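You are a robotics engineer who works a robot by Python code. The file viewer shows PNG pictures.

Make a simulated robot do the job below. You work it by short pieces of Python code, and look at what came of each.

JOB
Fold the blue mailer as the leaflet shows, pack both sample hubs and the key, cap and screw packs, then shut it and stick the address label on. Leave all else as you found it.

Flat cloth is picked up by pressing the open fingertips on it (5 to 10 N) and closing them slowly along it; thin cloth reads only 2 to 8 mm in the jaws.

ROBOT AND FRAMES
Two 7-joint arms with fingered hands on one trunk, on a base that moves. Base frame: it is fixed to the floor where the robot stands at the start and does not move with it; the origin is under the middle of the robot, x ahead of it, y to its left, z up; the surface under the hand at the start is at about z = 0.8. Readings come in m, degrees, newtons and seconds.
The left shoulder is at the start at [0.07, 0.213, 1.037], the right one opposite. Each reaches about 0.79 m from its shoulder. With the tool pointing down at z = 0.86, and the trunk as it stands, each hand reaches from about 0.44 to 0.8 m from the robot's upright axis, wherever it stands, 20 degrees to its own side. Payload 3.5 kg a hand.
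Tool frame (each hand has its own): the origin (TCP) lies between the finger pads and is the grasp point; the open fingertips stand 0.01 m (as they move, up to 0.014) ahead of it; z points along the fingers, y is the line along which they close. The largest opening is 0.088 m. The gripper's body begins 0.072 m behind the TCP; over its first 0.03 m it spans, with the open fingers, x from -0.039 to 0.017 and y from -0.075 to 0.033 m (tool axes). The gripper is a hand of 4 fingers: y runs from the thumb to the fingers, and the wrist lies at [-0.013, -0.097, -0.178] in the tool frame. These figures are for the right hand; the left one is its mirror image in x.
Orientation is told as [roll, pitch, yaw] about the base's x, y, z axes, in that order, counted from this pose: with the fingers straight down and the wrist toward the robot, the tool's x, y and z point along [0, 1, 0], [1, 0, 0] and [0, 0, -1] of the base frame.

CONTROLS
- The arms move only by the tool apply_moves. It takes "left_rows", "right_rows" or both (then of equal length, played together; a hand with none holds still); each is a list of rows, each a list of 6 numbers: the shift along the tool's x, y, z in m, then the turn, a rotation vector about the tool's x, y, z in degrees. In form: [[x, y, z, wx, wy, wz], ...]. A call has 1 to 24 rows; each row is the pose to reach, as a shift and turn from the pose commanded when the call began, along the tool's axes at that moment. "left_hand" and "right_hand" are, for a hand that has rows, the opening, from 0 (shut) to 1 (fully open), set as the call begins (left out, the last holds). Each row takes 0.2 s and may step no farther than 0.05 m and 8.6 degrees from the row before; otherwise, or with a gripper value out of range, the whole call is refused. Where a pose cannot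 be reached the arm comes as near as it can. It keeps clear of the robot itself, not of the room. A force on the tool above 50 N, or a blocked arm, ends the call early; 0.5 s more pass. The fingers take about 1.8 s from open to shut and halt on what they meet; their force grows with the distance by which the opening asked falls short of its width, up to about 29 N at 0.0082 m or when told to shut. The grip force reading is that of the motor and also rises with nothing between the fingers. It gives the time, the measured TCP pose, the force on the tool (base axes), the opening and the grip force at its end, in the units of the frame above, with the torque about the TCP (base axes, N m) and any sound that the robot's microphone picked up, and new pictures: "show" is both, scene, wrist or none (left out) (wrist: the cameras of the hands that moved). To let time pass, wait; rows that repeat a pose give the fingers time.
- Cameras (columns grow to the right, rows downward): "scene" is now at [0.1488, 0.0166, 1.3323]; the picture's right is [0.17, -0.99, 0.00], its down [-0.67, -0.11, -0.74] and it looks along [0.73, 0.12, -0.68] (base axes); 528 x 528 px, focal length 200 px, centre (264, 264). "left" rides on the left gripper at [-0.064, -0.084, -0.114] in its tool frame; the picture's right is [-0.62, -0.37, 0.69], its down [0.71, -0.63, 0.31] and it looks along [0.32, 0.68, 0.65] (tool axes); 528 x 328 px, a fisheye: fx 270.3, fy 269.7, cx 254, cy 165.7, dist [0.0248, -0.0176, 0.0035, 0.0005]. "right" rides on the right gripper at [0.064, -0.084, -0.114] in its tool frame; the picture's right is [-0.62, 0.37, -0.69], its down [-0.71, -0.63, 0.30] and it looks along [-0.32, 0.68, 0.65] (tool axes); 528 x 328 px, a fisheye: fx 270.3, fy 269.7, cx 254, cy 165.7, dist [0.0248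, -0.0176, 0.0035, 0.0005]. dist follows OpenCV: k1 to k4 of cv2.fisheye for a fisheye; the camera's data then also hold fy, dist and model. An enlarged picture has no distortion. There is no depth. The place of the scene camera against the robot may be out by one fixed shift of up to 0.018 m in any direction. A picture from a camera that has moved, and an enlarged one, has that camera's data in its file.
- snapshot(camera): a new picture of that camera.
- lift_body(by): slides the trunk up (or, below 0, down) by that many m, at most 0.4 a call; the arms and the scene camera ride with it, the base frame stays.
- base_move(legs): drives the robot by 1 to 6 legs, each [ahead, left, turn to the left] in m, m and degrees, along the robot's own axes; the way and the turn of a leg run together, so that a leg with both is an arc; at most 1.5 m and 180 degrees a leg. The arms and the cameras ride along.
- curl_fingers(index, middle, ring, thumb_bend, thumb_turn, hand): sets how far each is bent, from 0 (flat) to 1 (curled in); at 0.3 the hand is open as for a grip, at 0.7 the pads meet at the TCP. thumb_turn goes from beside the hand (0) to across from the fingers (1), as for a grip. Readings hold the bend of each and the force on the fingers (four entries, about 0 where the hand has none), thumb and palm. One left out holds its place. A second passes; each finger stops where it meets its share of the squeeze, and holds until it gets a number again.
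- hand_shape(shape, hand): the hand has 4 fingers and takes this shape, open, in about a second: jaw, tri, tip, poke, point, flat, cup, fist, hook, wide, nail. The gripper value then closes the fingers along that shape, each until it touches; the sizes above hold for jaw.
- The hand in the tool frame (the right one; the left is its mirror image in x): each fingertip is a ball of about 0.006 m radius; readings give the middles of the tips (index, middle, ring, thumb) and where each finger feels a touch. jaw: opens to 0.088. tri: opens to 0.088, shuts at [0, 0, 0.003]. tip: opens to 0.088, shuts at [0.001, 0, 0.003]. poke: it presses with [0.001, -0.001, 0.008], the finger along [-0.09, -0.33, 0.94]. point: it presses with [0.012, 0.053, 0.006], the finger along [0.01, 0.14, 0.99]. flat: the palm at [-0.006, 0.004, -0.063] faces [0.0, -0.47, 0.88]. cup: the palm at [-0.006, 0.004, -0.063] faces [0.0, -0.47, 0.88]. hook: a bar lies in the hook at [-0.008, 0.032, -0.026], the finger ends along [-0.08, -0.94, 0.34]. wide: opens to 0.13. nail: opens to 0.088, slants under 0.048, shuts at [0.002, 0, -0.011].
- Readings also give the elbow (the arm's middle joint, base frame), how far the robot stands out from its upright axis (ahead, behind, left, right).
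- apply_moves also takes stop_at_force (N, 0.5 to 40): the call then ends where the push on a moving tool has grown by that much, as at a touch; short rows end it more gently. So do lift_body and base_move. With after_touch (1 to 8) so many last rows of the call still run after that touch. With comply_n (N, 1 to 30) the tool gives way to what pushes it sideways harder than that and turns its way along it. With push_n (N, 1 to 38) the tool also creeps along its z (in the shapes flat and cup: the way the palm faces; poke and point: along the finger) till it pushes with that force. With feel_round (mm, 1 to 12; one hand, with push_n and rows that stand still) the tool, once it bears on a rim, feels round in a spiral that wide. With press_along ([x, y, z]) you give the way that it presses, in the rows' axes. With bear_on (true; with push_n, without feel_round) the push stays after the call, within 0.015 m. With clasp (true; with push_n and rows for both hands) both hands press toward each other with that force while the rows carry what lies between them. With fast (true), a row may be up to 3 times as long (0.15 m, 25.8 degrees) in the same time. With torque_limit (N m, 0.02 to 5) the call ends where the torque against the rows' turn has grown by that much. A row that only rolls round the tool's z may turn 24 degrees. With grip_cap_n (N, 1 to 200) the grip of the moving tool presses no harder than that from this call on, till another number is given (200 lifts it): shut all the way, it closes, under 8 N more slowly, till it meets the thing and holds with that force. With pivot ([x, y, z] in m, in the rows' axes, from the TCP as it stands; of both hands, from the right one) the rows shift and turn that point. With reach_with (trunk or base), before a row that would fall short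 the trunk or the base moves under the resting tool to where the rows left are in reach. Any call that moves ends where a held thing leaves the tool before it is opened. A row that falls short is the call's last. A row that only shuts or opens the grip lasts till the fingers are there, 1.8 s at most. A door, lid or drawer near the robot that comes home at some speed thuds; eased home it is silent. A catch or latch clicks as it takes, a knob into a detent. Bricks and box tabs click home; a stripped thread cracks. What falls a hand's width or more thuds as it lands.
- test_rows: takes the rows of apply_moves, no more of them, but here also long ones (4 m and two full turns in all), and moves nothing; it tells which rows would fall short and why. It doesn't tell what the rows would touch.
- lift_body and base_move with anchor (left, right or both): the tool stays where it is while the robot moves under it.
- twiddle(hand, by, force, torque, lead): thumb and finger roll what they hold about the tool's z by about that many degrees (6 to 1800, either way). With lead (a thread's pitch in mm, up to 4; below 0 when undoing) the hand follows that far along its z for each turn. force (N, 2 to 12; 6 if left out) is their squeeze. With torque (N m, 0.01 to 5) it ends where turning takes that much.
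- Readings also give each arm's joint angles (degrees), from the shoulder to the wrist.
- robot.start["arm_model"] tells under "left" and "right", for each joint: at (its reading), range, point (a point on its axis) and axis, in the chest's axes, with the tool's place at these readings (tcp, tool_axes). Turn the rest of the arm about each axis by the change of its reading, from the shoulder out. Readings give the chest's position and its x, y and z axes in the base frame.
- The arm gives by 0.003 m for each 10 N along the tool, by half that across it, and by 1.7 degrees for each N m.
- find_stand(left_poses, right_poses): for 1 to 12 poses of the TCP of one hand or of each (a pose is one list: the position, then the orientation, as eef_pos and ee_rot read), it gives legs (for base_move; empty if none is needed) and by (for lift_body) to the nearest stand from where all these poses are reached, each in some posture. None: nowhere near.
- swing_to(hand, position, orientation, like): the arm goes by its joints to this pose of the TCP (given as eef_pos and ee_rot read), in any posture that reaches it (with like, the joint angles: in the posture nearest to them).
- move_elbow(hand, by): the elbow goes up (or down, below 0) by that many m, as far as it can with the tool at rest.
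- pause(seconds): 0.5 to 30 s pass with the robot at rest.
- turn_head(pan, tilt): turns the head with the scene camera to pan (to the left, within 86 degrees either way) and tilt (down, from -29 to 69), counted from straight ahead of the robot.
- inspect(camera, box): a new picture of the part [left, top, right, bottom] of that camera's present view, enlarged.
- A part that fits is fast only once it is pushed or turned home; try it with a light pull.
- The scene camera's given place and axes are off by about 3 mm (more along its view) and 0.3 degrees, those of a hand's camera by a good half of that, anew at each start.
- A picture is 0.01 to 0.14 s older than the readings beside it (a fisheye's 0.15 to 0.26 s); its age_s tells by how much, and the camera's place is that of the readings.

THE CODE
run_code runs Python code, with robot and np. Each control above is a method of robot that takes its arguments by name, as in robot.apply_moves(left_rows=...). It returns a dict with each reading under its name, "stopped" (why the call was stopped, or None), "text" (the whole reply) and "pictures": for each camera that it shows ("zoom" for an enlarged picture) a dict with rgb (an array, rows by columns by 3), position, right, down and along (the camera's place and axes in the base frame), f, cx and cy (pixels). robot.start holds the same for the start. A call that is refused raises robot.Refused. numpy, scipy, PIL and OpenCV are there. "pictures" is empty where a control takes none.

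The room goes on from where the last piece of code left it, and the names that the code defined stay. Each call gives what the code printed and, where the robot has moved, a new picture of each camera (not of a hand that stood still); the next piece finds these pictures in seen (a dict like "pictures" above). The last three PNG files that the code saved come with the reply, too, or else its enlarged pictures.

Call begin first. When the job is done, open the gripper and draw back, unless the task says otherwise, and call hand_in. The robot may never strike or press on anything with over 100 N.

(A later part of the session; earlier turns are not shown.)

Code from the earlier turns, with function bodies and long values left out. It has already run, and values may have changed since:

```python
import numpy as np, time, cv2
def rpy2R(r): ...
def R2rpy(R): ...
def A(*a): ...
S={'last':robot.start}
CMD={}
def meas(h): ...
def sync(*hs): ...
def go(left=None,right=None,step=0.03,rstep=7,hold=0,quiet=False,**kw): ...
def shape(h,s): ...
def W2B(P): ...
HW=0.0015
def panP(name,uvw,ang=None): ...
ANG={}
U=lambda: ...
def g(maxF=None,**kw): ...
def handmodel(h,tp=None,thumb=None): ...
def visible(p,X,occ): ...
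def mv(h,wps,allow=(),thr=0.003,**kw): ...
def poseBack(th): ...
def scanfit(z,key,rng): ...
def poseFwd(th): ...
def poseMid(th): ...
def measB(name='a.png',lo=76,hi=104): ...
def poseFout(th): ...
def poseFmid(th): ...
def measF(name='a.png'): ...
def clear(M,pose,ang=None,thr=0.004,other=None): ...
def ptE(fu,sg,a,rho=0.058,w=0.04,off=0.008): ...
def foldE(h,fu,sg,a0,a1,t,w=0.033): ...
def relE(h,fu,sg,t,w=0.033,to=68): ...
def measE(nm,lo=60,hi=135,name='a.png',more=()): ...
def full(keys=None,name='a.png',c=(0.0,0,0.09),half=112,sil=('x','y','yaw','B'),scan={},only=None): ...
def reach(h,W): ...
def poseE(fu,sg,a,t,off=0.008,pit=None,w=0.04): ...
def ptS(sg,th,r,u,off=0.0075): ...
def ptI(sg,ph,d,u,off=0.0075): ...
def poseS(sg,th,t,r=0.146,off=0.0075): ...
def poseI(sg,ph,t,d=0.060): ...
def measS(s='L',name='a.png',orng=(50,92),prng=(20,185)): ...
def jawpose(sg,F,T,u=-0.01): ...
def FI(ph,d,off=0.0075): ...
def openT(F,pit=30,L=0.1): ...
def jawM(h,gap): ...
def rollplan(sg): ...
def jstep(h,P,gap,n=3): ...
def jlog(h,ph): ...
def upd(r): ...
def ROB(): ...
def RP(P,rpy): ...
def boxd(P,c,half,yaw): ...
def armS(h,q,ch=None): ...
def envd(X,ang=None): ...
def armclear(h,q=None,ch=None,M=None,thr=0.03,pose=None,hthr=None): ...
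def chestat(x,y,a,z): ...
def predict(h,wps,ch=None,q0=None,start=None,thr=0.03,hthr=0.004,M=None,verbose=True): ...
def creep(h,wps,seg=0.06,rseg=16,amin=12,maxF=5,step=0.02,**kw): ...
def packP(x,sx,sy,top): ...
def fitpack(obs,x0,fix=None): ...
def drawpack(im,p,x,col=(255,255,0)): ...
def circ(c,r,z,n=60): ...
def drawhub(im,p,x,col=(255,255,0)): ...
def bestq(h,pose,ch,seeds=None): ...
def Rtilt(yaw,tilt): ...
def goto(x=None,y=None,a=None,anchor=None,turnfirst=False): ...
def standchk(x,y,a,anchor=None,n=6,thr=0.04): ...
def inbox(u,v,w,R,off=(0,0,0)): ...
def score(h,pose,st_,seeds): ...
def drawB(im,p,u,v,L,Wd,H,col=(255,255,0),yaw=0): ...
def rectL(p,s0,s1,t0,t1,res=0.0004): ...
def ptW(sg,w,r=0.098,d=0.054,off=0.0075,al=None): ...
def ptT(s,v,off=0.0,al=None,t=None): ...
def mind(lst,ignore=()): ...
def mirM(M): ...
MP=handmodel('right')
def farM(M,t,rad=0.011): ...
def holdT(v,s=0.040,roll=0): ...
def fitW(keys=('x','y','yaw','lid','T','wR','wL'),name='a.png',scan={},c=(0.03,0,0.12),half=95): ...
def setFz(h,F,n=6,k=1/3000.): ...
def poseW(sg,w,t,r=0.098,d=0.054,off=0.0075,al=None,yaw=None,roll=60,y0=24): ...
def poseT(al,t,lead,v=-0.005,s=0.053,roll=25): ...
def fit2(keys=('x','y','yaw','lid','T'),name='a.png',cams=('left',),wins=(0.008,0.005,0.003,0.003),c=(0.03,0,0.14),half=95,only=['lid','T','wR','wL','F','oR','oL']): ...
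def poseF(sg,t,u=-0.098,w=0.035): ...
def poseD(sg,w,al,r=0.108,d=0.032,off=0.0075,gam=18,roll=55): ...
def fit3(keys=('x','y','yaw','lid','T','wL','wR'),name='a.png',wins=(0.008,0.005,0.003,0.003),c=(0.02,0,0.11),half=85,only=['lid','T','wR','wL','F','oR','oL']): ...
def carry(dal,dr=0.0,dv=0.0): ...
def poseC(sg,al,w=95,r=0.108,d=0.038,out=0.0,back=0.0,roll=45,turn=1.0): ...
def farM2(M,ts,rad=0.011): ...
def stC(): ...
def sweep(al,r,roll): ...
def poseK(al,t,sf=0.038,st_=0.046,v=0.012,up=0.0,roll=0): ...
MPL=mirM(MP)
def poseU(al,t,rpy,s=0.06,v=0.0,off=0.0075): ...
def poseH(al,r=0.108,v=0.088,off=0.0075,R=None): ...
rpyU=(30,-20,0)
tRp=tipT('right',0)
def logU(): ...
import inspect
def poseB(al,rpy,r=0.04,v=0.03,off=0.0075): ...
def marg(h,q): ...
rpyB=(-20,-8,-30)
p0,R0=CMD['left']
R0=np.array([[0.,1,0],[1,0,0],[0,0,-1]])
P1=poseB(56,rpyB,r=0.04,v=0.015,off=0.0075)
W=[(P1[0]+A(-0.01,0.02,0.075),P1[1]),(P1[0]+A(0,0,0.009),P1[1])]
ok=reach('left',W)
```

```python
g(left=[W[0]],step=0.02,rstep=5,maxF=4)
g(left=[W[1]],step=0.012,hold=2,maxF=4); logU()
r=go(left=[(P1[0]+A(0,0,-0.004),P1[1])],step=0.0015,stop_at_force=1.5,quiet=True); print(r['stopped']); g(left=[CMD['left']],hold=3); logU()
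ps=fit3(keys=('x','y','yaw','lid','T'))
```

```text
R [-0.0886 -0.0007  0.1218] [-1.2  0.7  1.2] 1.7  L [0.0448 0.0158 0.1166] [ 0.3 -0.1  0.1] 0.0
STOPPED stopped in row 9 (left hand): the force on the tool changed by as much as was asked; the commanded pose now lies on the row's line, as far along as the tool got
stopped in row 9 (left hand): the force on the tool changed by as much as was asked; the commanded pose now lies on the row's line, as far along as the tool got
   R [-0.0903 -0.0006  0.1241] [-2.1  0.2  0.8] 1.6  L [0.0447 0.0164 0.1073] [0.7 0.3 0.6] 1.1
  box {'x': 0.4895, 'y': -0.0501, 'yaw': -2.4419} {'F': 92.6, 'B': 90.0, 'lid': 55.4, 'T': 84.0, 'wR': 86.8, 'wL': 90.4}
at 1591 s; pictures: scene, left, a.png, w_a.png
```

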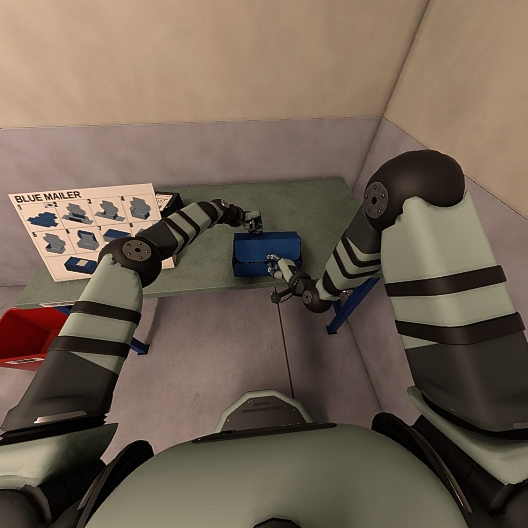

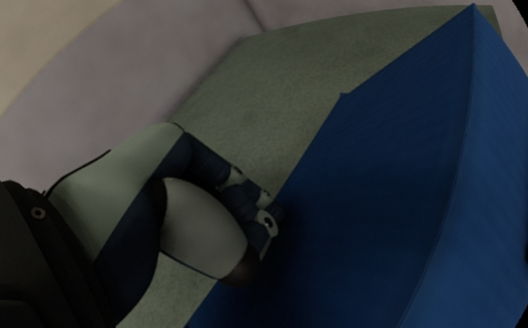

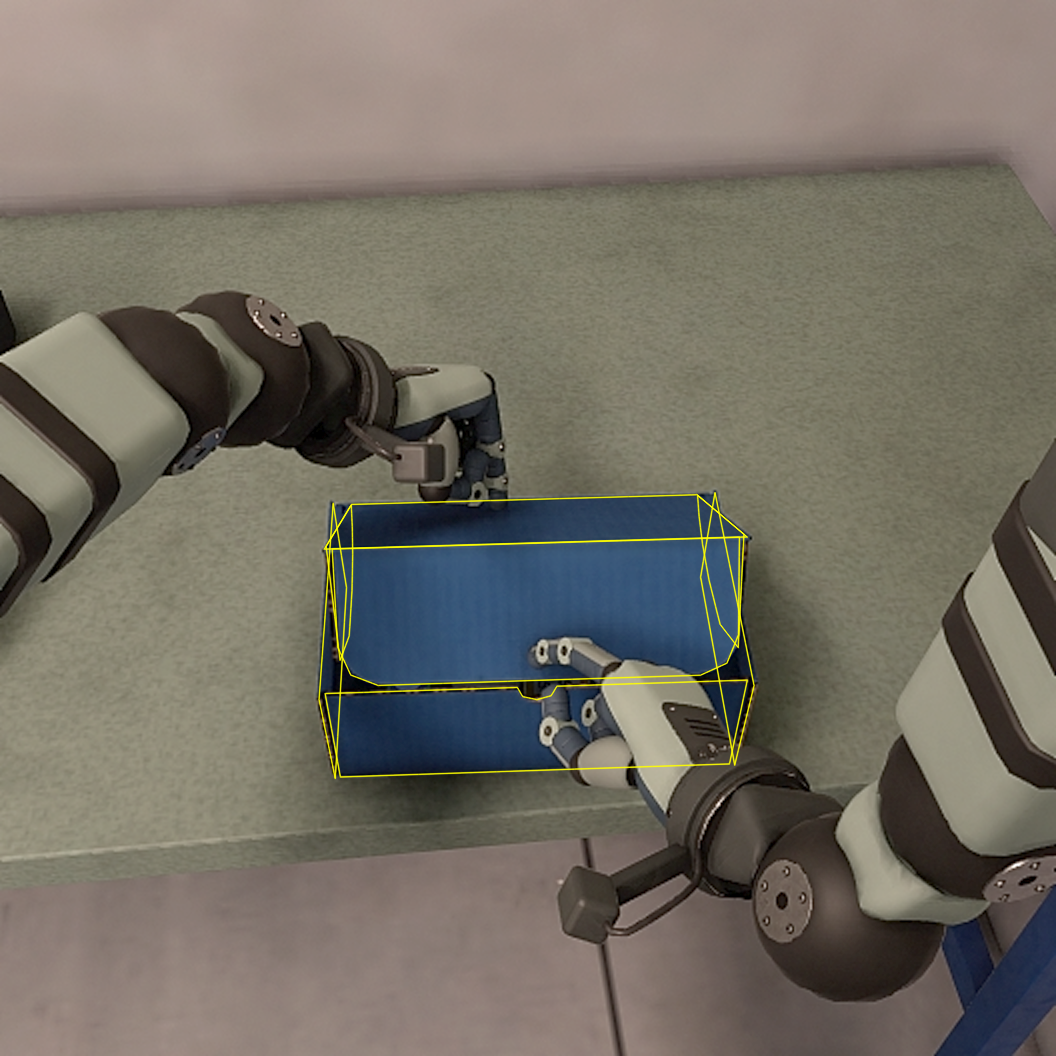

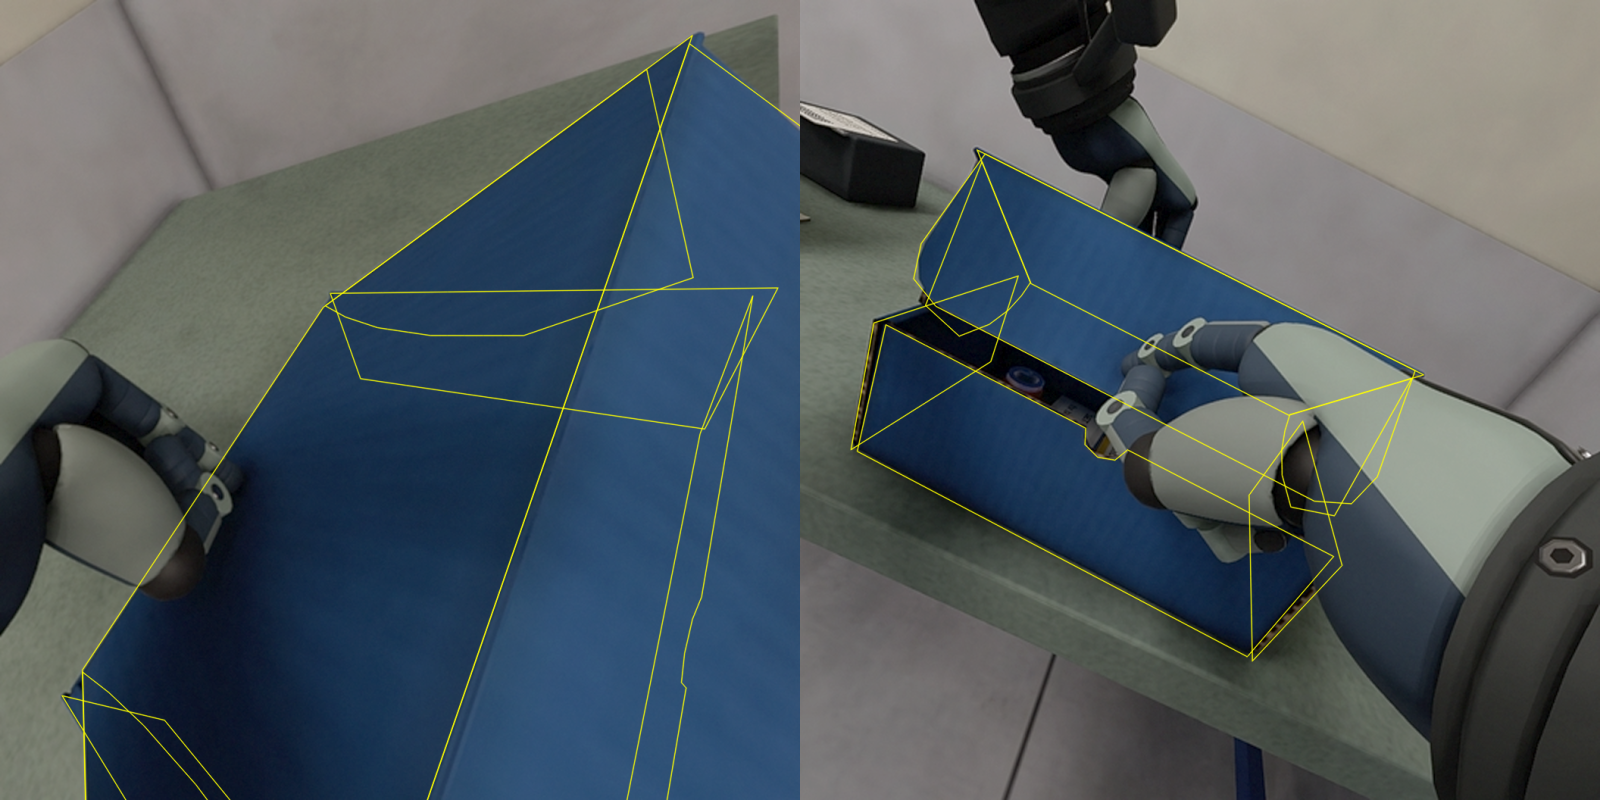

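```python
sync('right')
print(W2B(CMD['right'][0]+CMD['right'][1]@tRp), W2B(ptT(0.055,0,0.0075,al=55.4,t=84)))
nL=lambda al: U()@A(-np.cos(np.radians(al)),0,-np.sin(np.radians(al)))
g(left=[(CMD['left'][0]+0.0015*nL(56),None)],step=0.001,hold=3); logU()
for t in (90,96):
    g(right=[poseU(55.5,t,rpyU,s=0.055)],step=0.002,hold=3,maxF=9); logU()
ps=fit3(keys=('x','y','yaw','lid','T'))
```

```text
[-0.0905 -0.001   0.121 ] [-0.088  -0.      0.1268]
   R [-0.0916 -0.0016  0.12  ] [-1.7  0.1  0.5] 2.3  L [0.0445 0.0167 0.106 ] [ 1.2 -0.6  2.2] 3.1
   R [-0.0829  0.0001  0.1223] [-2.6 -0.3  0.8] 2.8  L [0.0443 0.0167 0.1061] [ 1.7 -0.2  2.5] 3.0
   R [-0.0771  0.0004  0.1204] [-2.9  0.1  1.1] 3.1  L [0.0453 0.0164 0.1059] [ 1.2 -0.3  2.8] 2.7
  box {'x': 0.49, 'y': -0.0495, 'yaw': -2.5033} {'F': 92.6, 'B': 90.0, 'lid': 56.0, 'T': 92.4, 'wR': 86.8, 'wL': 90.4}
at 1596 s; pictures: scene, right, a.png, w_a.png
```

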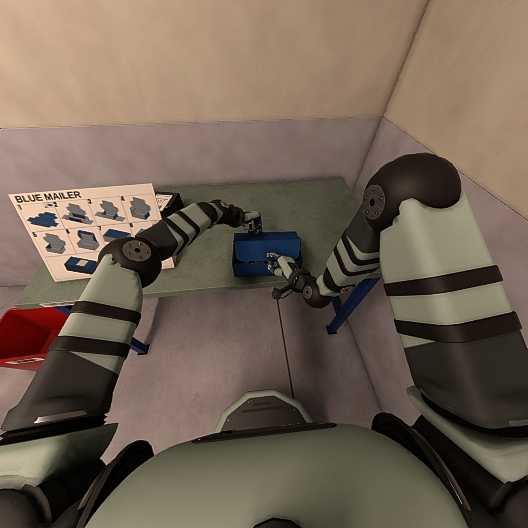

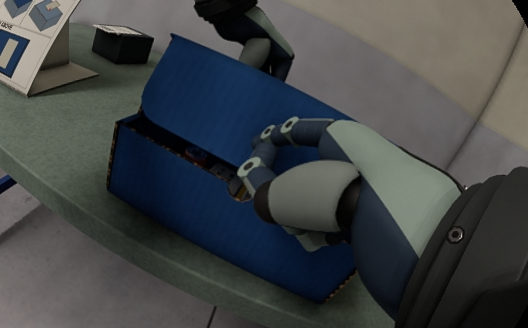

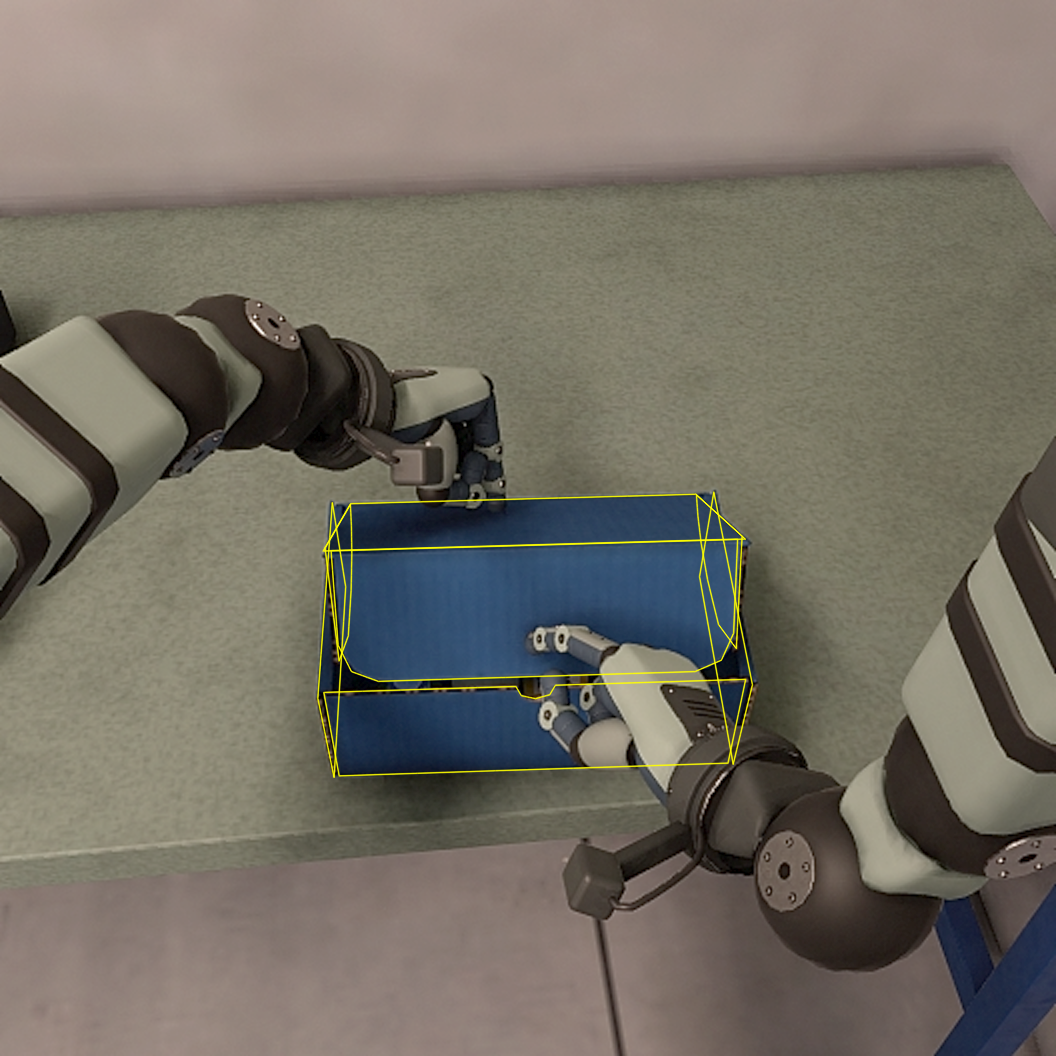

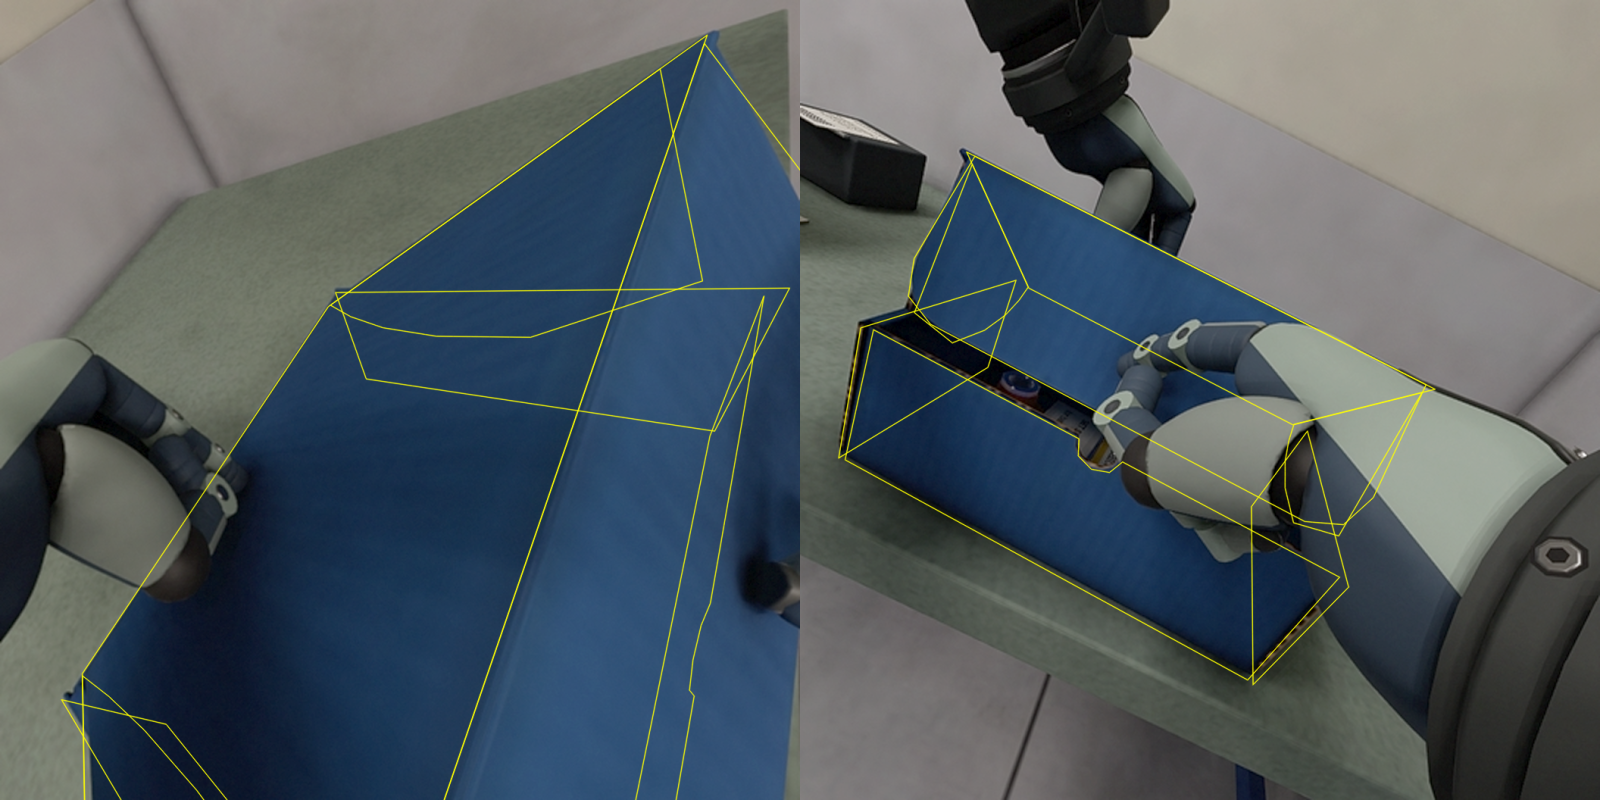

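```python
g(left=[(CMD['left'][0]+0.001*nL(56),None)],step=0.001,hold=2); logU()
for al,t in ((56.5,102),(57,107),(57.5,111)):
    g(right=[poseU(al,t,rpyU,s=0.055)],left=[(CMD['left'][0]+0.0004*nL(56),None)],step=0.002,hold=3,maxF=12); logU()
ps=fit3(keys=('x','y','yaw','lid','T'))
print('tip',W2B(ptT(0.072,0,0.0015)).round(4))
```

```text
R [-0.0786 -0.0009  0.1204] [-2.3  0.6  0.8] 2.1  L [0.0457 0.0175 0.1063] [ 1.9 -0.5  3.2] 4.0
   R [-0.0737  0.0012  0.1136] [-3.1  0.   1.5] 3.2  L [0.0431 0.0156 0.1057] [ 2.9 -0.1  1.9] 3.1
   R [-0.0706 -0.0006  0.1112] [-3.2 -0.2  1.7] 3.0  L [0.0415 0.0155 0.1049] [2.2 0.6 1.7] 2.5
   R [-0.0671  0.0004  0.1071] [-2.9 -0.8  1.6] 2.9  L [0.0413 0.0161 0.106 ] [ 1.9 -0.   1.2] 2.4
  box {'x': 0.4907, 'y': -0.0498, 'yaw': -2.3872} {'F': 92.6, 'B': 90.0, 'lid': 59.1, 'T': 93.8, 'wR': 86.8, 'wL': 90.4}
tip [-0.0858  0.      0.092 ]
at 1602 s; pictures: scene, right, a.png, w_a.png
```

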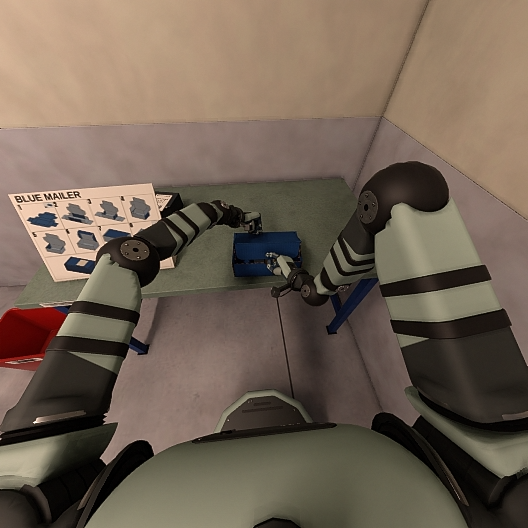

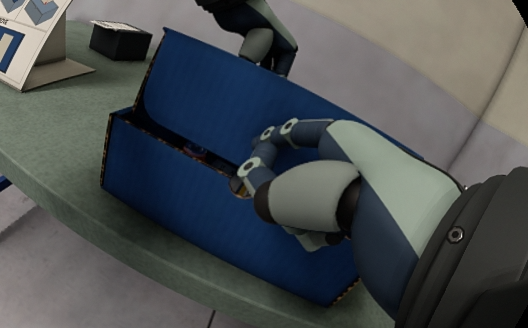

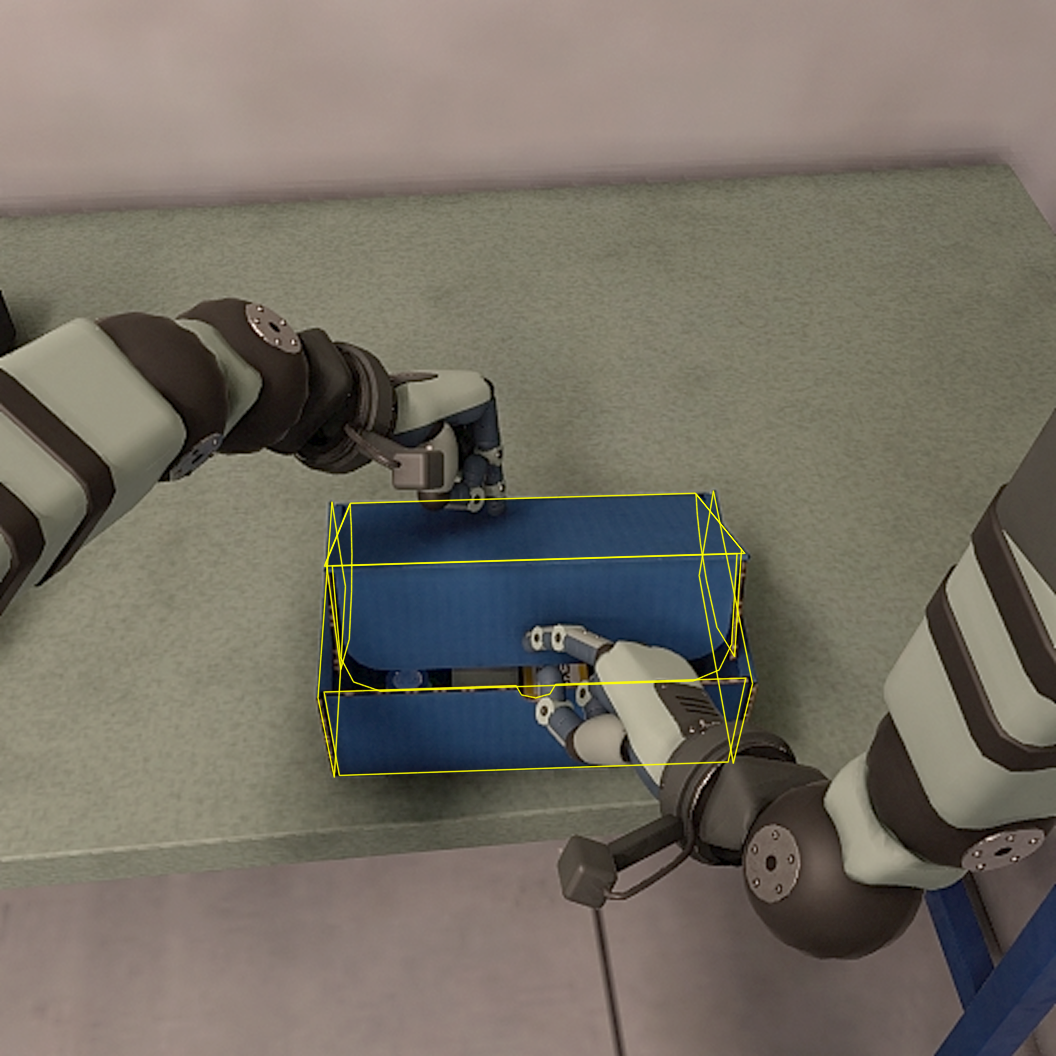

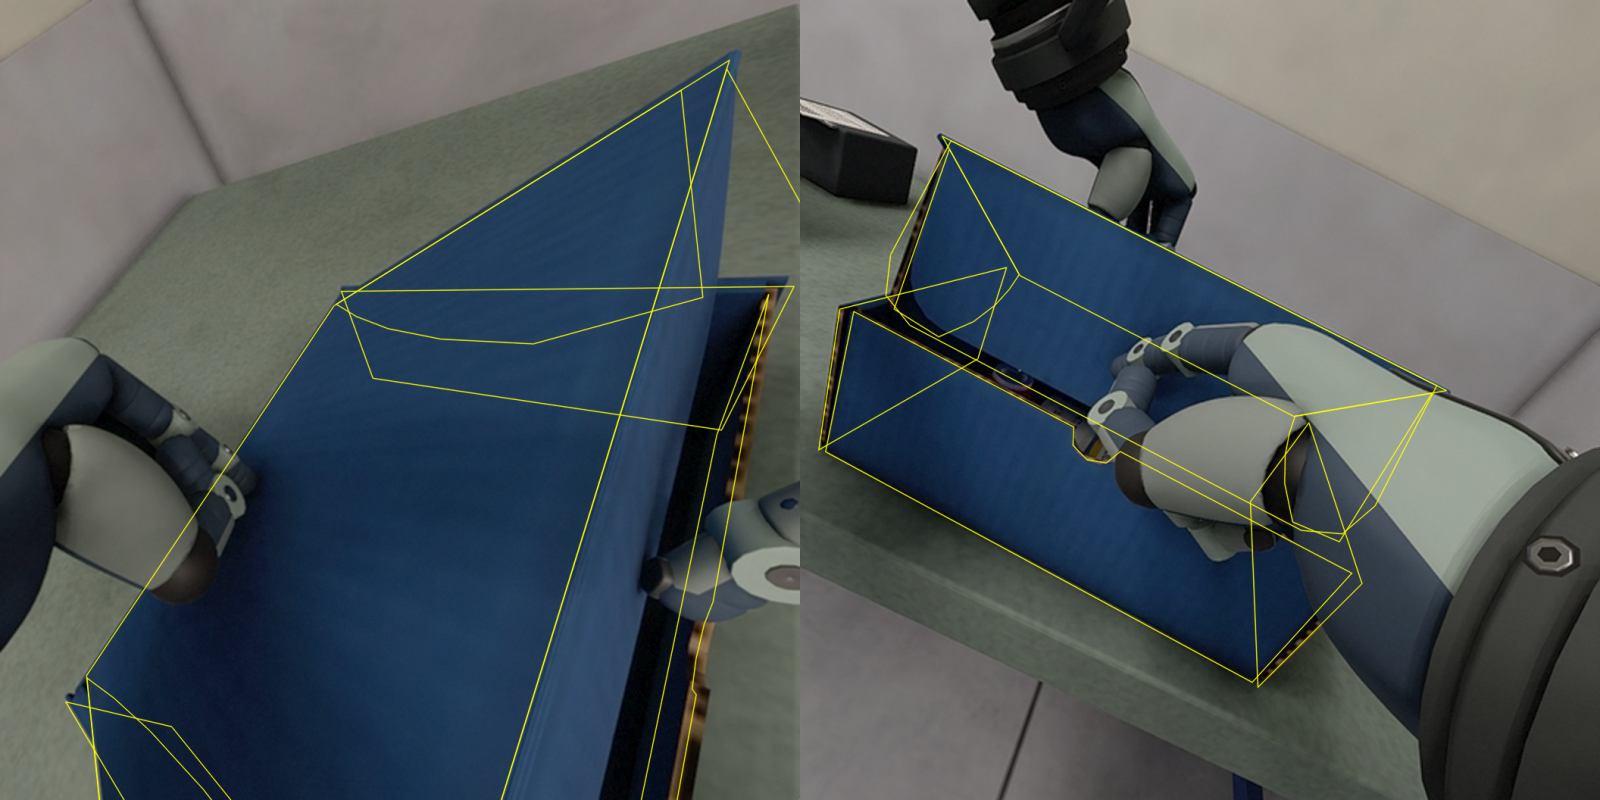

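```python
ANG['T']=109; ANG['lid']=58.6
ps=fit3(keys=('x','y','yaw','lid','T','F'),wins=(0.004,0.003,0.003,0.002))
print('tip',W2B(ptT(0.072,0,0.0015)).round(4),'rim inner',W2B(panP('F',(-0.154,0.05,HW+0.0015))).round(4), 'mid', W2B(panP('F',(-0.154,0.05,HW))).round(4))
```

```text
box {'x': 0.4905, 'y': -0.0499, 'yaw': -2.2555} {'F': 93.4, 'B': 90.0, 'lid': 58.8, 'T': 109.1, 'wR': 86.8, 'wL': 90.4}
tip [-0.0678  0.      0.0861] rim inner [-0.0709  0.05    0.0783] mid [-0.0724  0.05    0.0784]
at 1602 s; pictures: a.png, w_a.png
```

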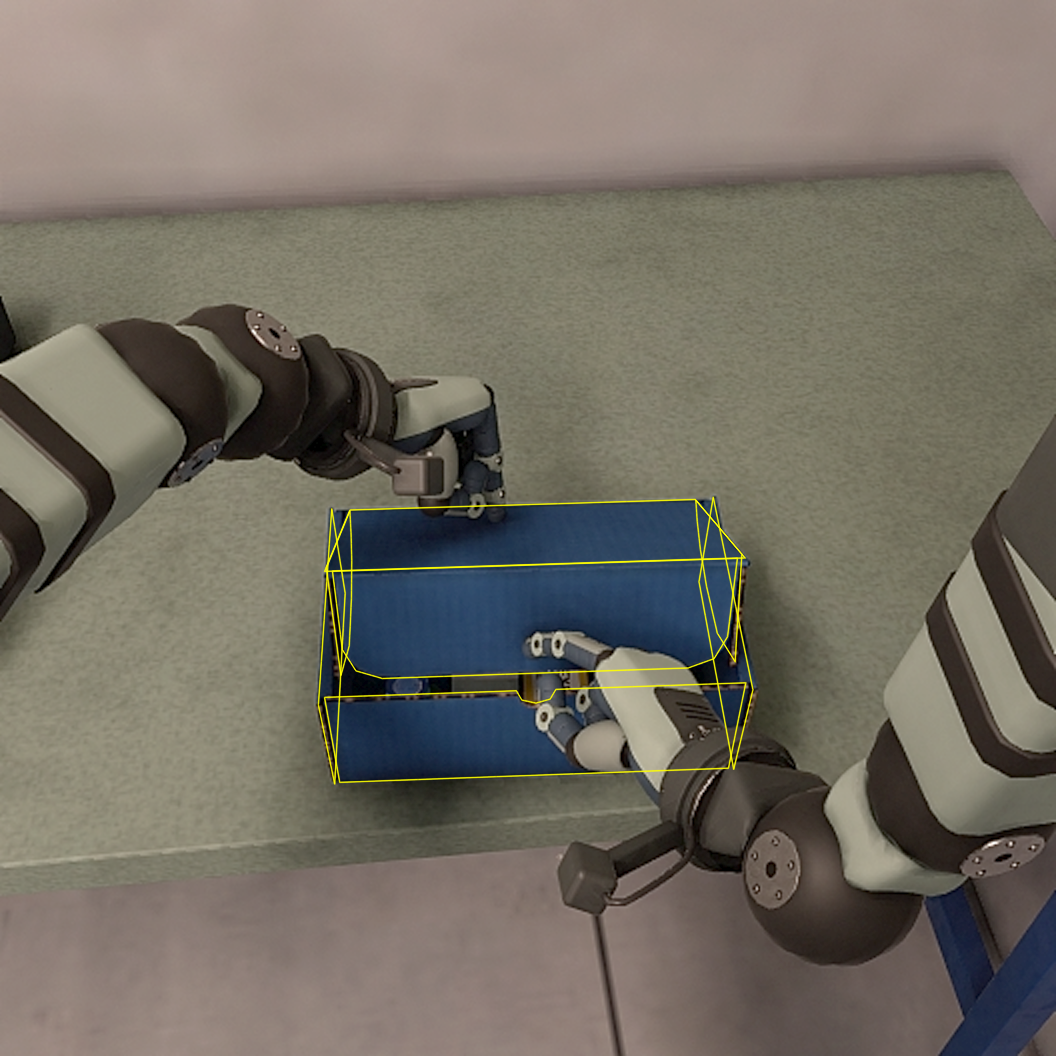

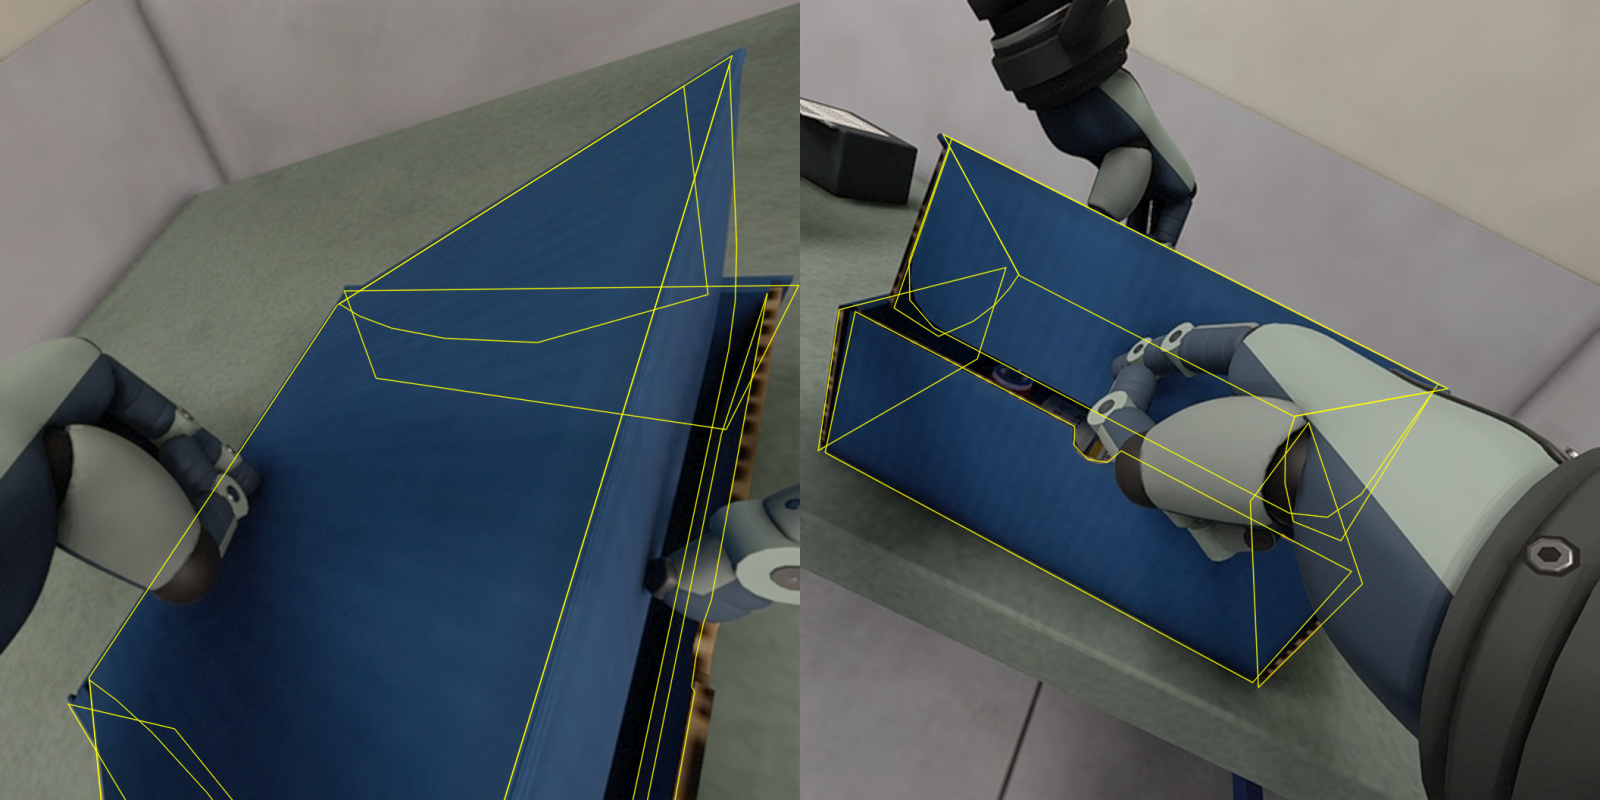

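```python
prev=57.5
for al,t in ((60,109.5),(62.5,108),(65,106.5),(67,105)):
    P=poseU(al,t,rpyU,s=0.053)
    c=clear(farM(MP if S['last']['right_shape']=='poke' else handmodel('right'),tRp),P,ang=dict(ANG,lid=al+1,T=t),thr=0.004)
    g(right=[P],left=[(CMD['left'][0]+0.00085*(al-prev)*nL(al),None)],step=0.002,hold=3,maxF=12); logU(); print(c); prev=al
ANG['T']=105; ANG['lid']=68
ps=fit3(keys=('x','y','yaw','lid','T','F'),wins=(0.005,0.003,0.003,0.002))
print('tip',W2B(ptT(0.072,0,0.0015)).round(4))
```

```text
R [-0.0717  0.002   0.1027] [-2.2 -0.5  0.8] 2.1  L [0.0401 0.016  0.1053] [ 1.9 -0.4  2.9] 3.4
[]
   R [-0.0723  0.001   0.0981] [-2.3 -0.2  0.7] 2.0  L [0.043  0.0164 0.1023] [-0.1  1.1  3.6] 3.1
[]
   R [-0.0743  0.0013  0.0906] [-1.7  0.3  0.9] 1.5  L [0.0417 0.0163 0.1   ] [0.7 0.4 3.2] 2.9
[]
   R [-0.0752 -0.      0.0856] [-1.6 -0.1  0.3] 2.2  L [0.0411 0.0161 0.0994] [0.9 0.3 3.6] 3.7
[]
  box {'x': 0.4912, 'y': -0.0503, 'yaw': -2.3269} {'F': 92.1, 'B': 90.0, 'lid': 67.6, 'T': 104.7, 'wR': 86.8, 'wL': 90.4}
tip [-0.0728 -0.      0.0645]
at 1609 s; pictures: scene, right, left, a.png, w_a.png
```

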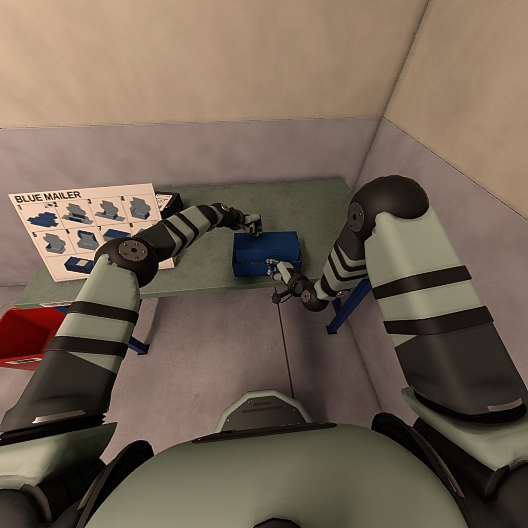

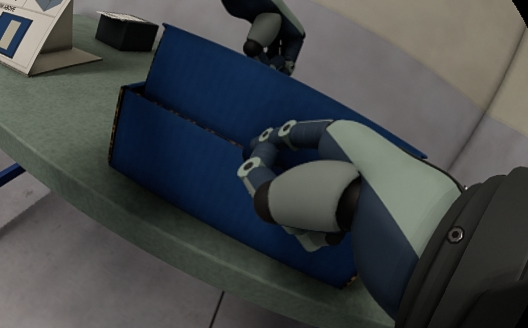

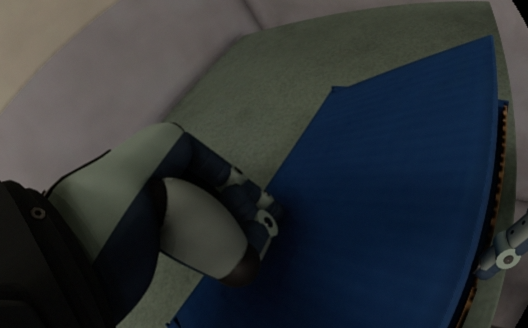

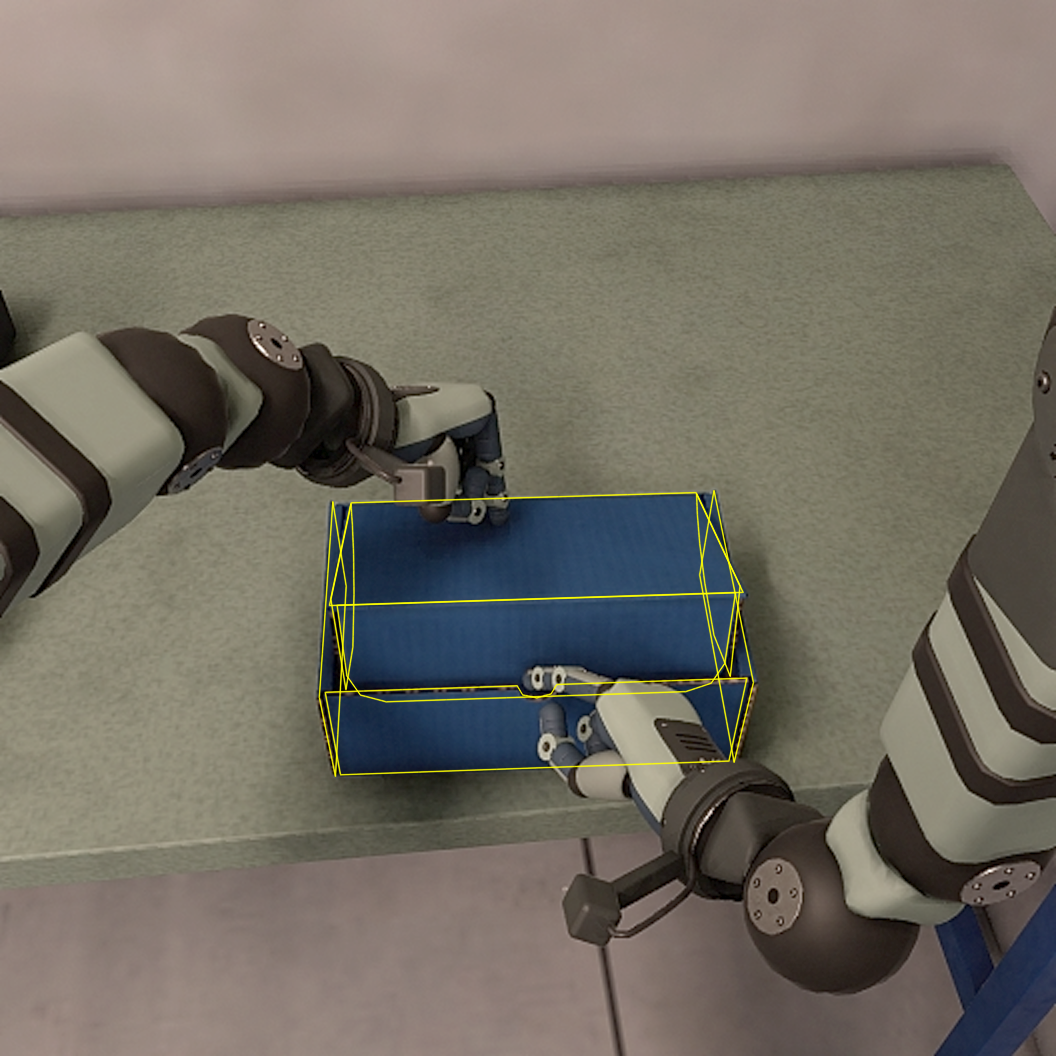

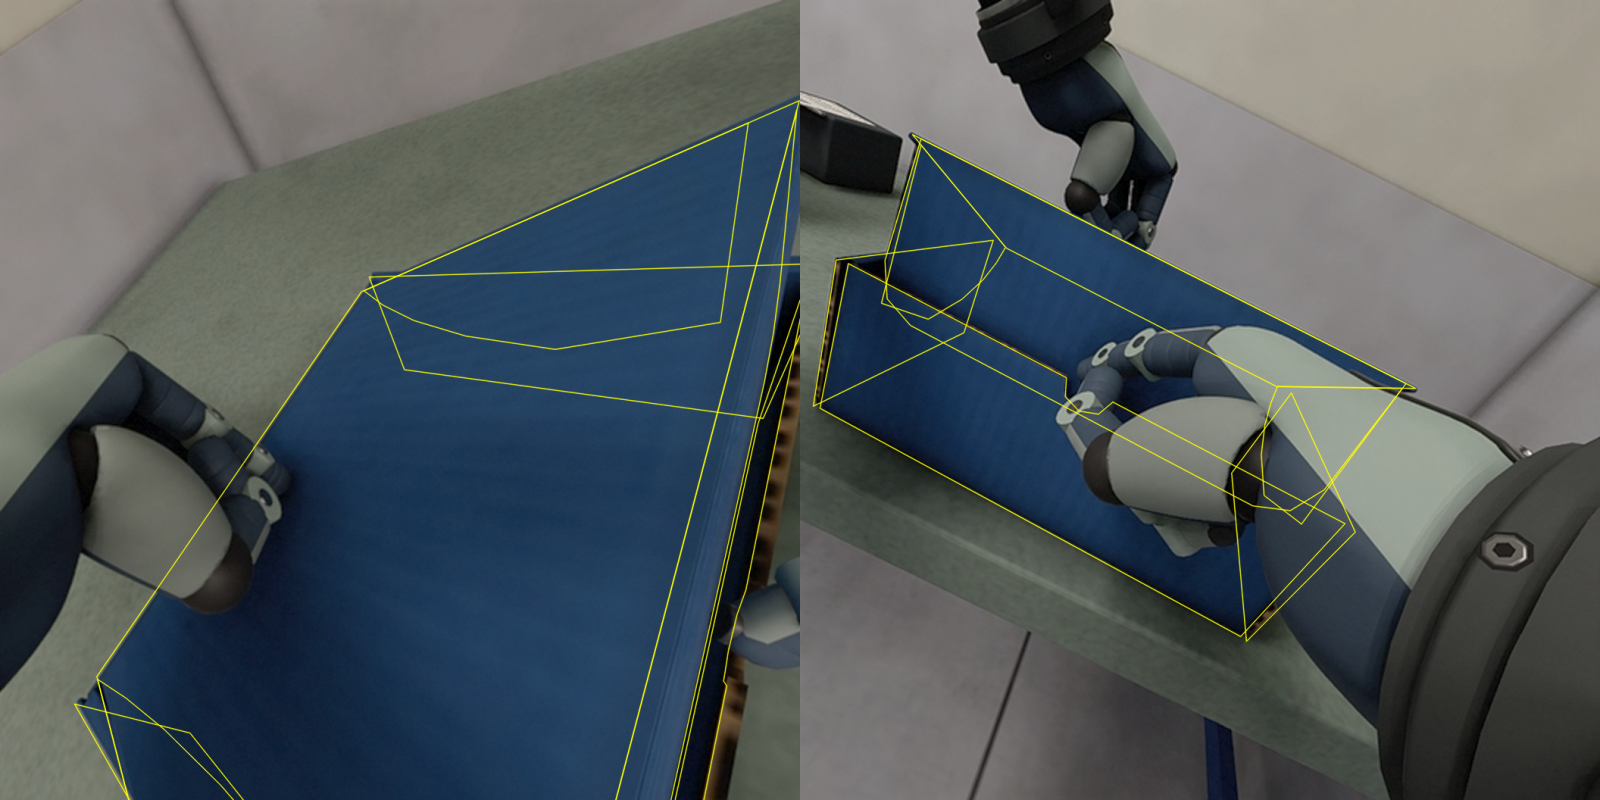

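```python
g(right=[(CMD['right'][0]+U()@A(-0.006,0,0.0005),None),(CMD['right'][0]+U()@A(-0.03,0,0.012),None)],step=0.003,hold=2,maxF=8); logU()
for i in range(3):
    g(left=[(CMD['left'][0]+0.002*nL(70+2*i),None)],step=0.001,hold=3,maxF=20); logU()
ANG['T']=99; ANG['lid']=75
ps=fit3(keys=('x','y','yaw','lid','F'),wins=(0.006,0.004,0.003,0.002))
```

```text
R [-0.1039  0.0005  0.0981] [-0.8 -0.1 -0.6] 0.1  L [0.0404 0.0165 0.0993] [1.  0.4 3.9] 3.6
   R [-0.104   0.0005  0.0981] [-0.  -0.1 -0. ] 0.1  L [0.0403 0.0165 0.0991] [0.7 0.4 5. ] 5.1
   R [-0.1041  0.0005  0.0981] [ 0.1 -0.1 -0.1] 0.0  L [0.0374 0.0154 0.0953] [0.4 0.5 6.6] 6.2
   R [-0.1041  0.0006  0.0981] [-0.3  0.2  0.1] 0.1  L [0.0368 0.0151 0.0952] [0.8 1.  6.7] 6.8
  box {'x': 0.4888, 'y': -0.0499, 'yaw': -2.2112} {'F': 92.5, 'B': 90.0, 'lid': 74.3, 'T': 99.0, 'wR': 86.8, 'wL': 90.4}
at 1616 s; pictures: scene, right, left, a.png, w_a.png
```

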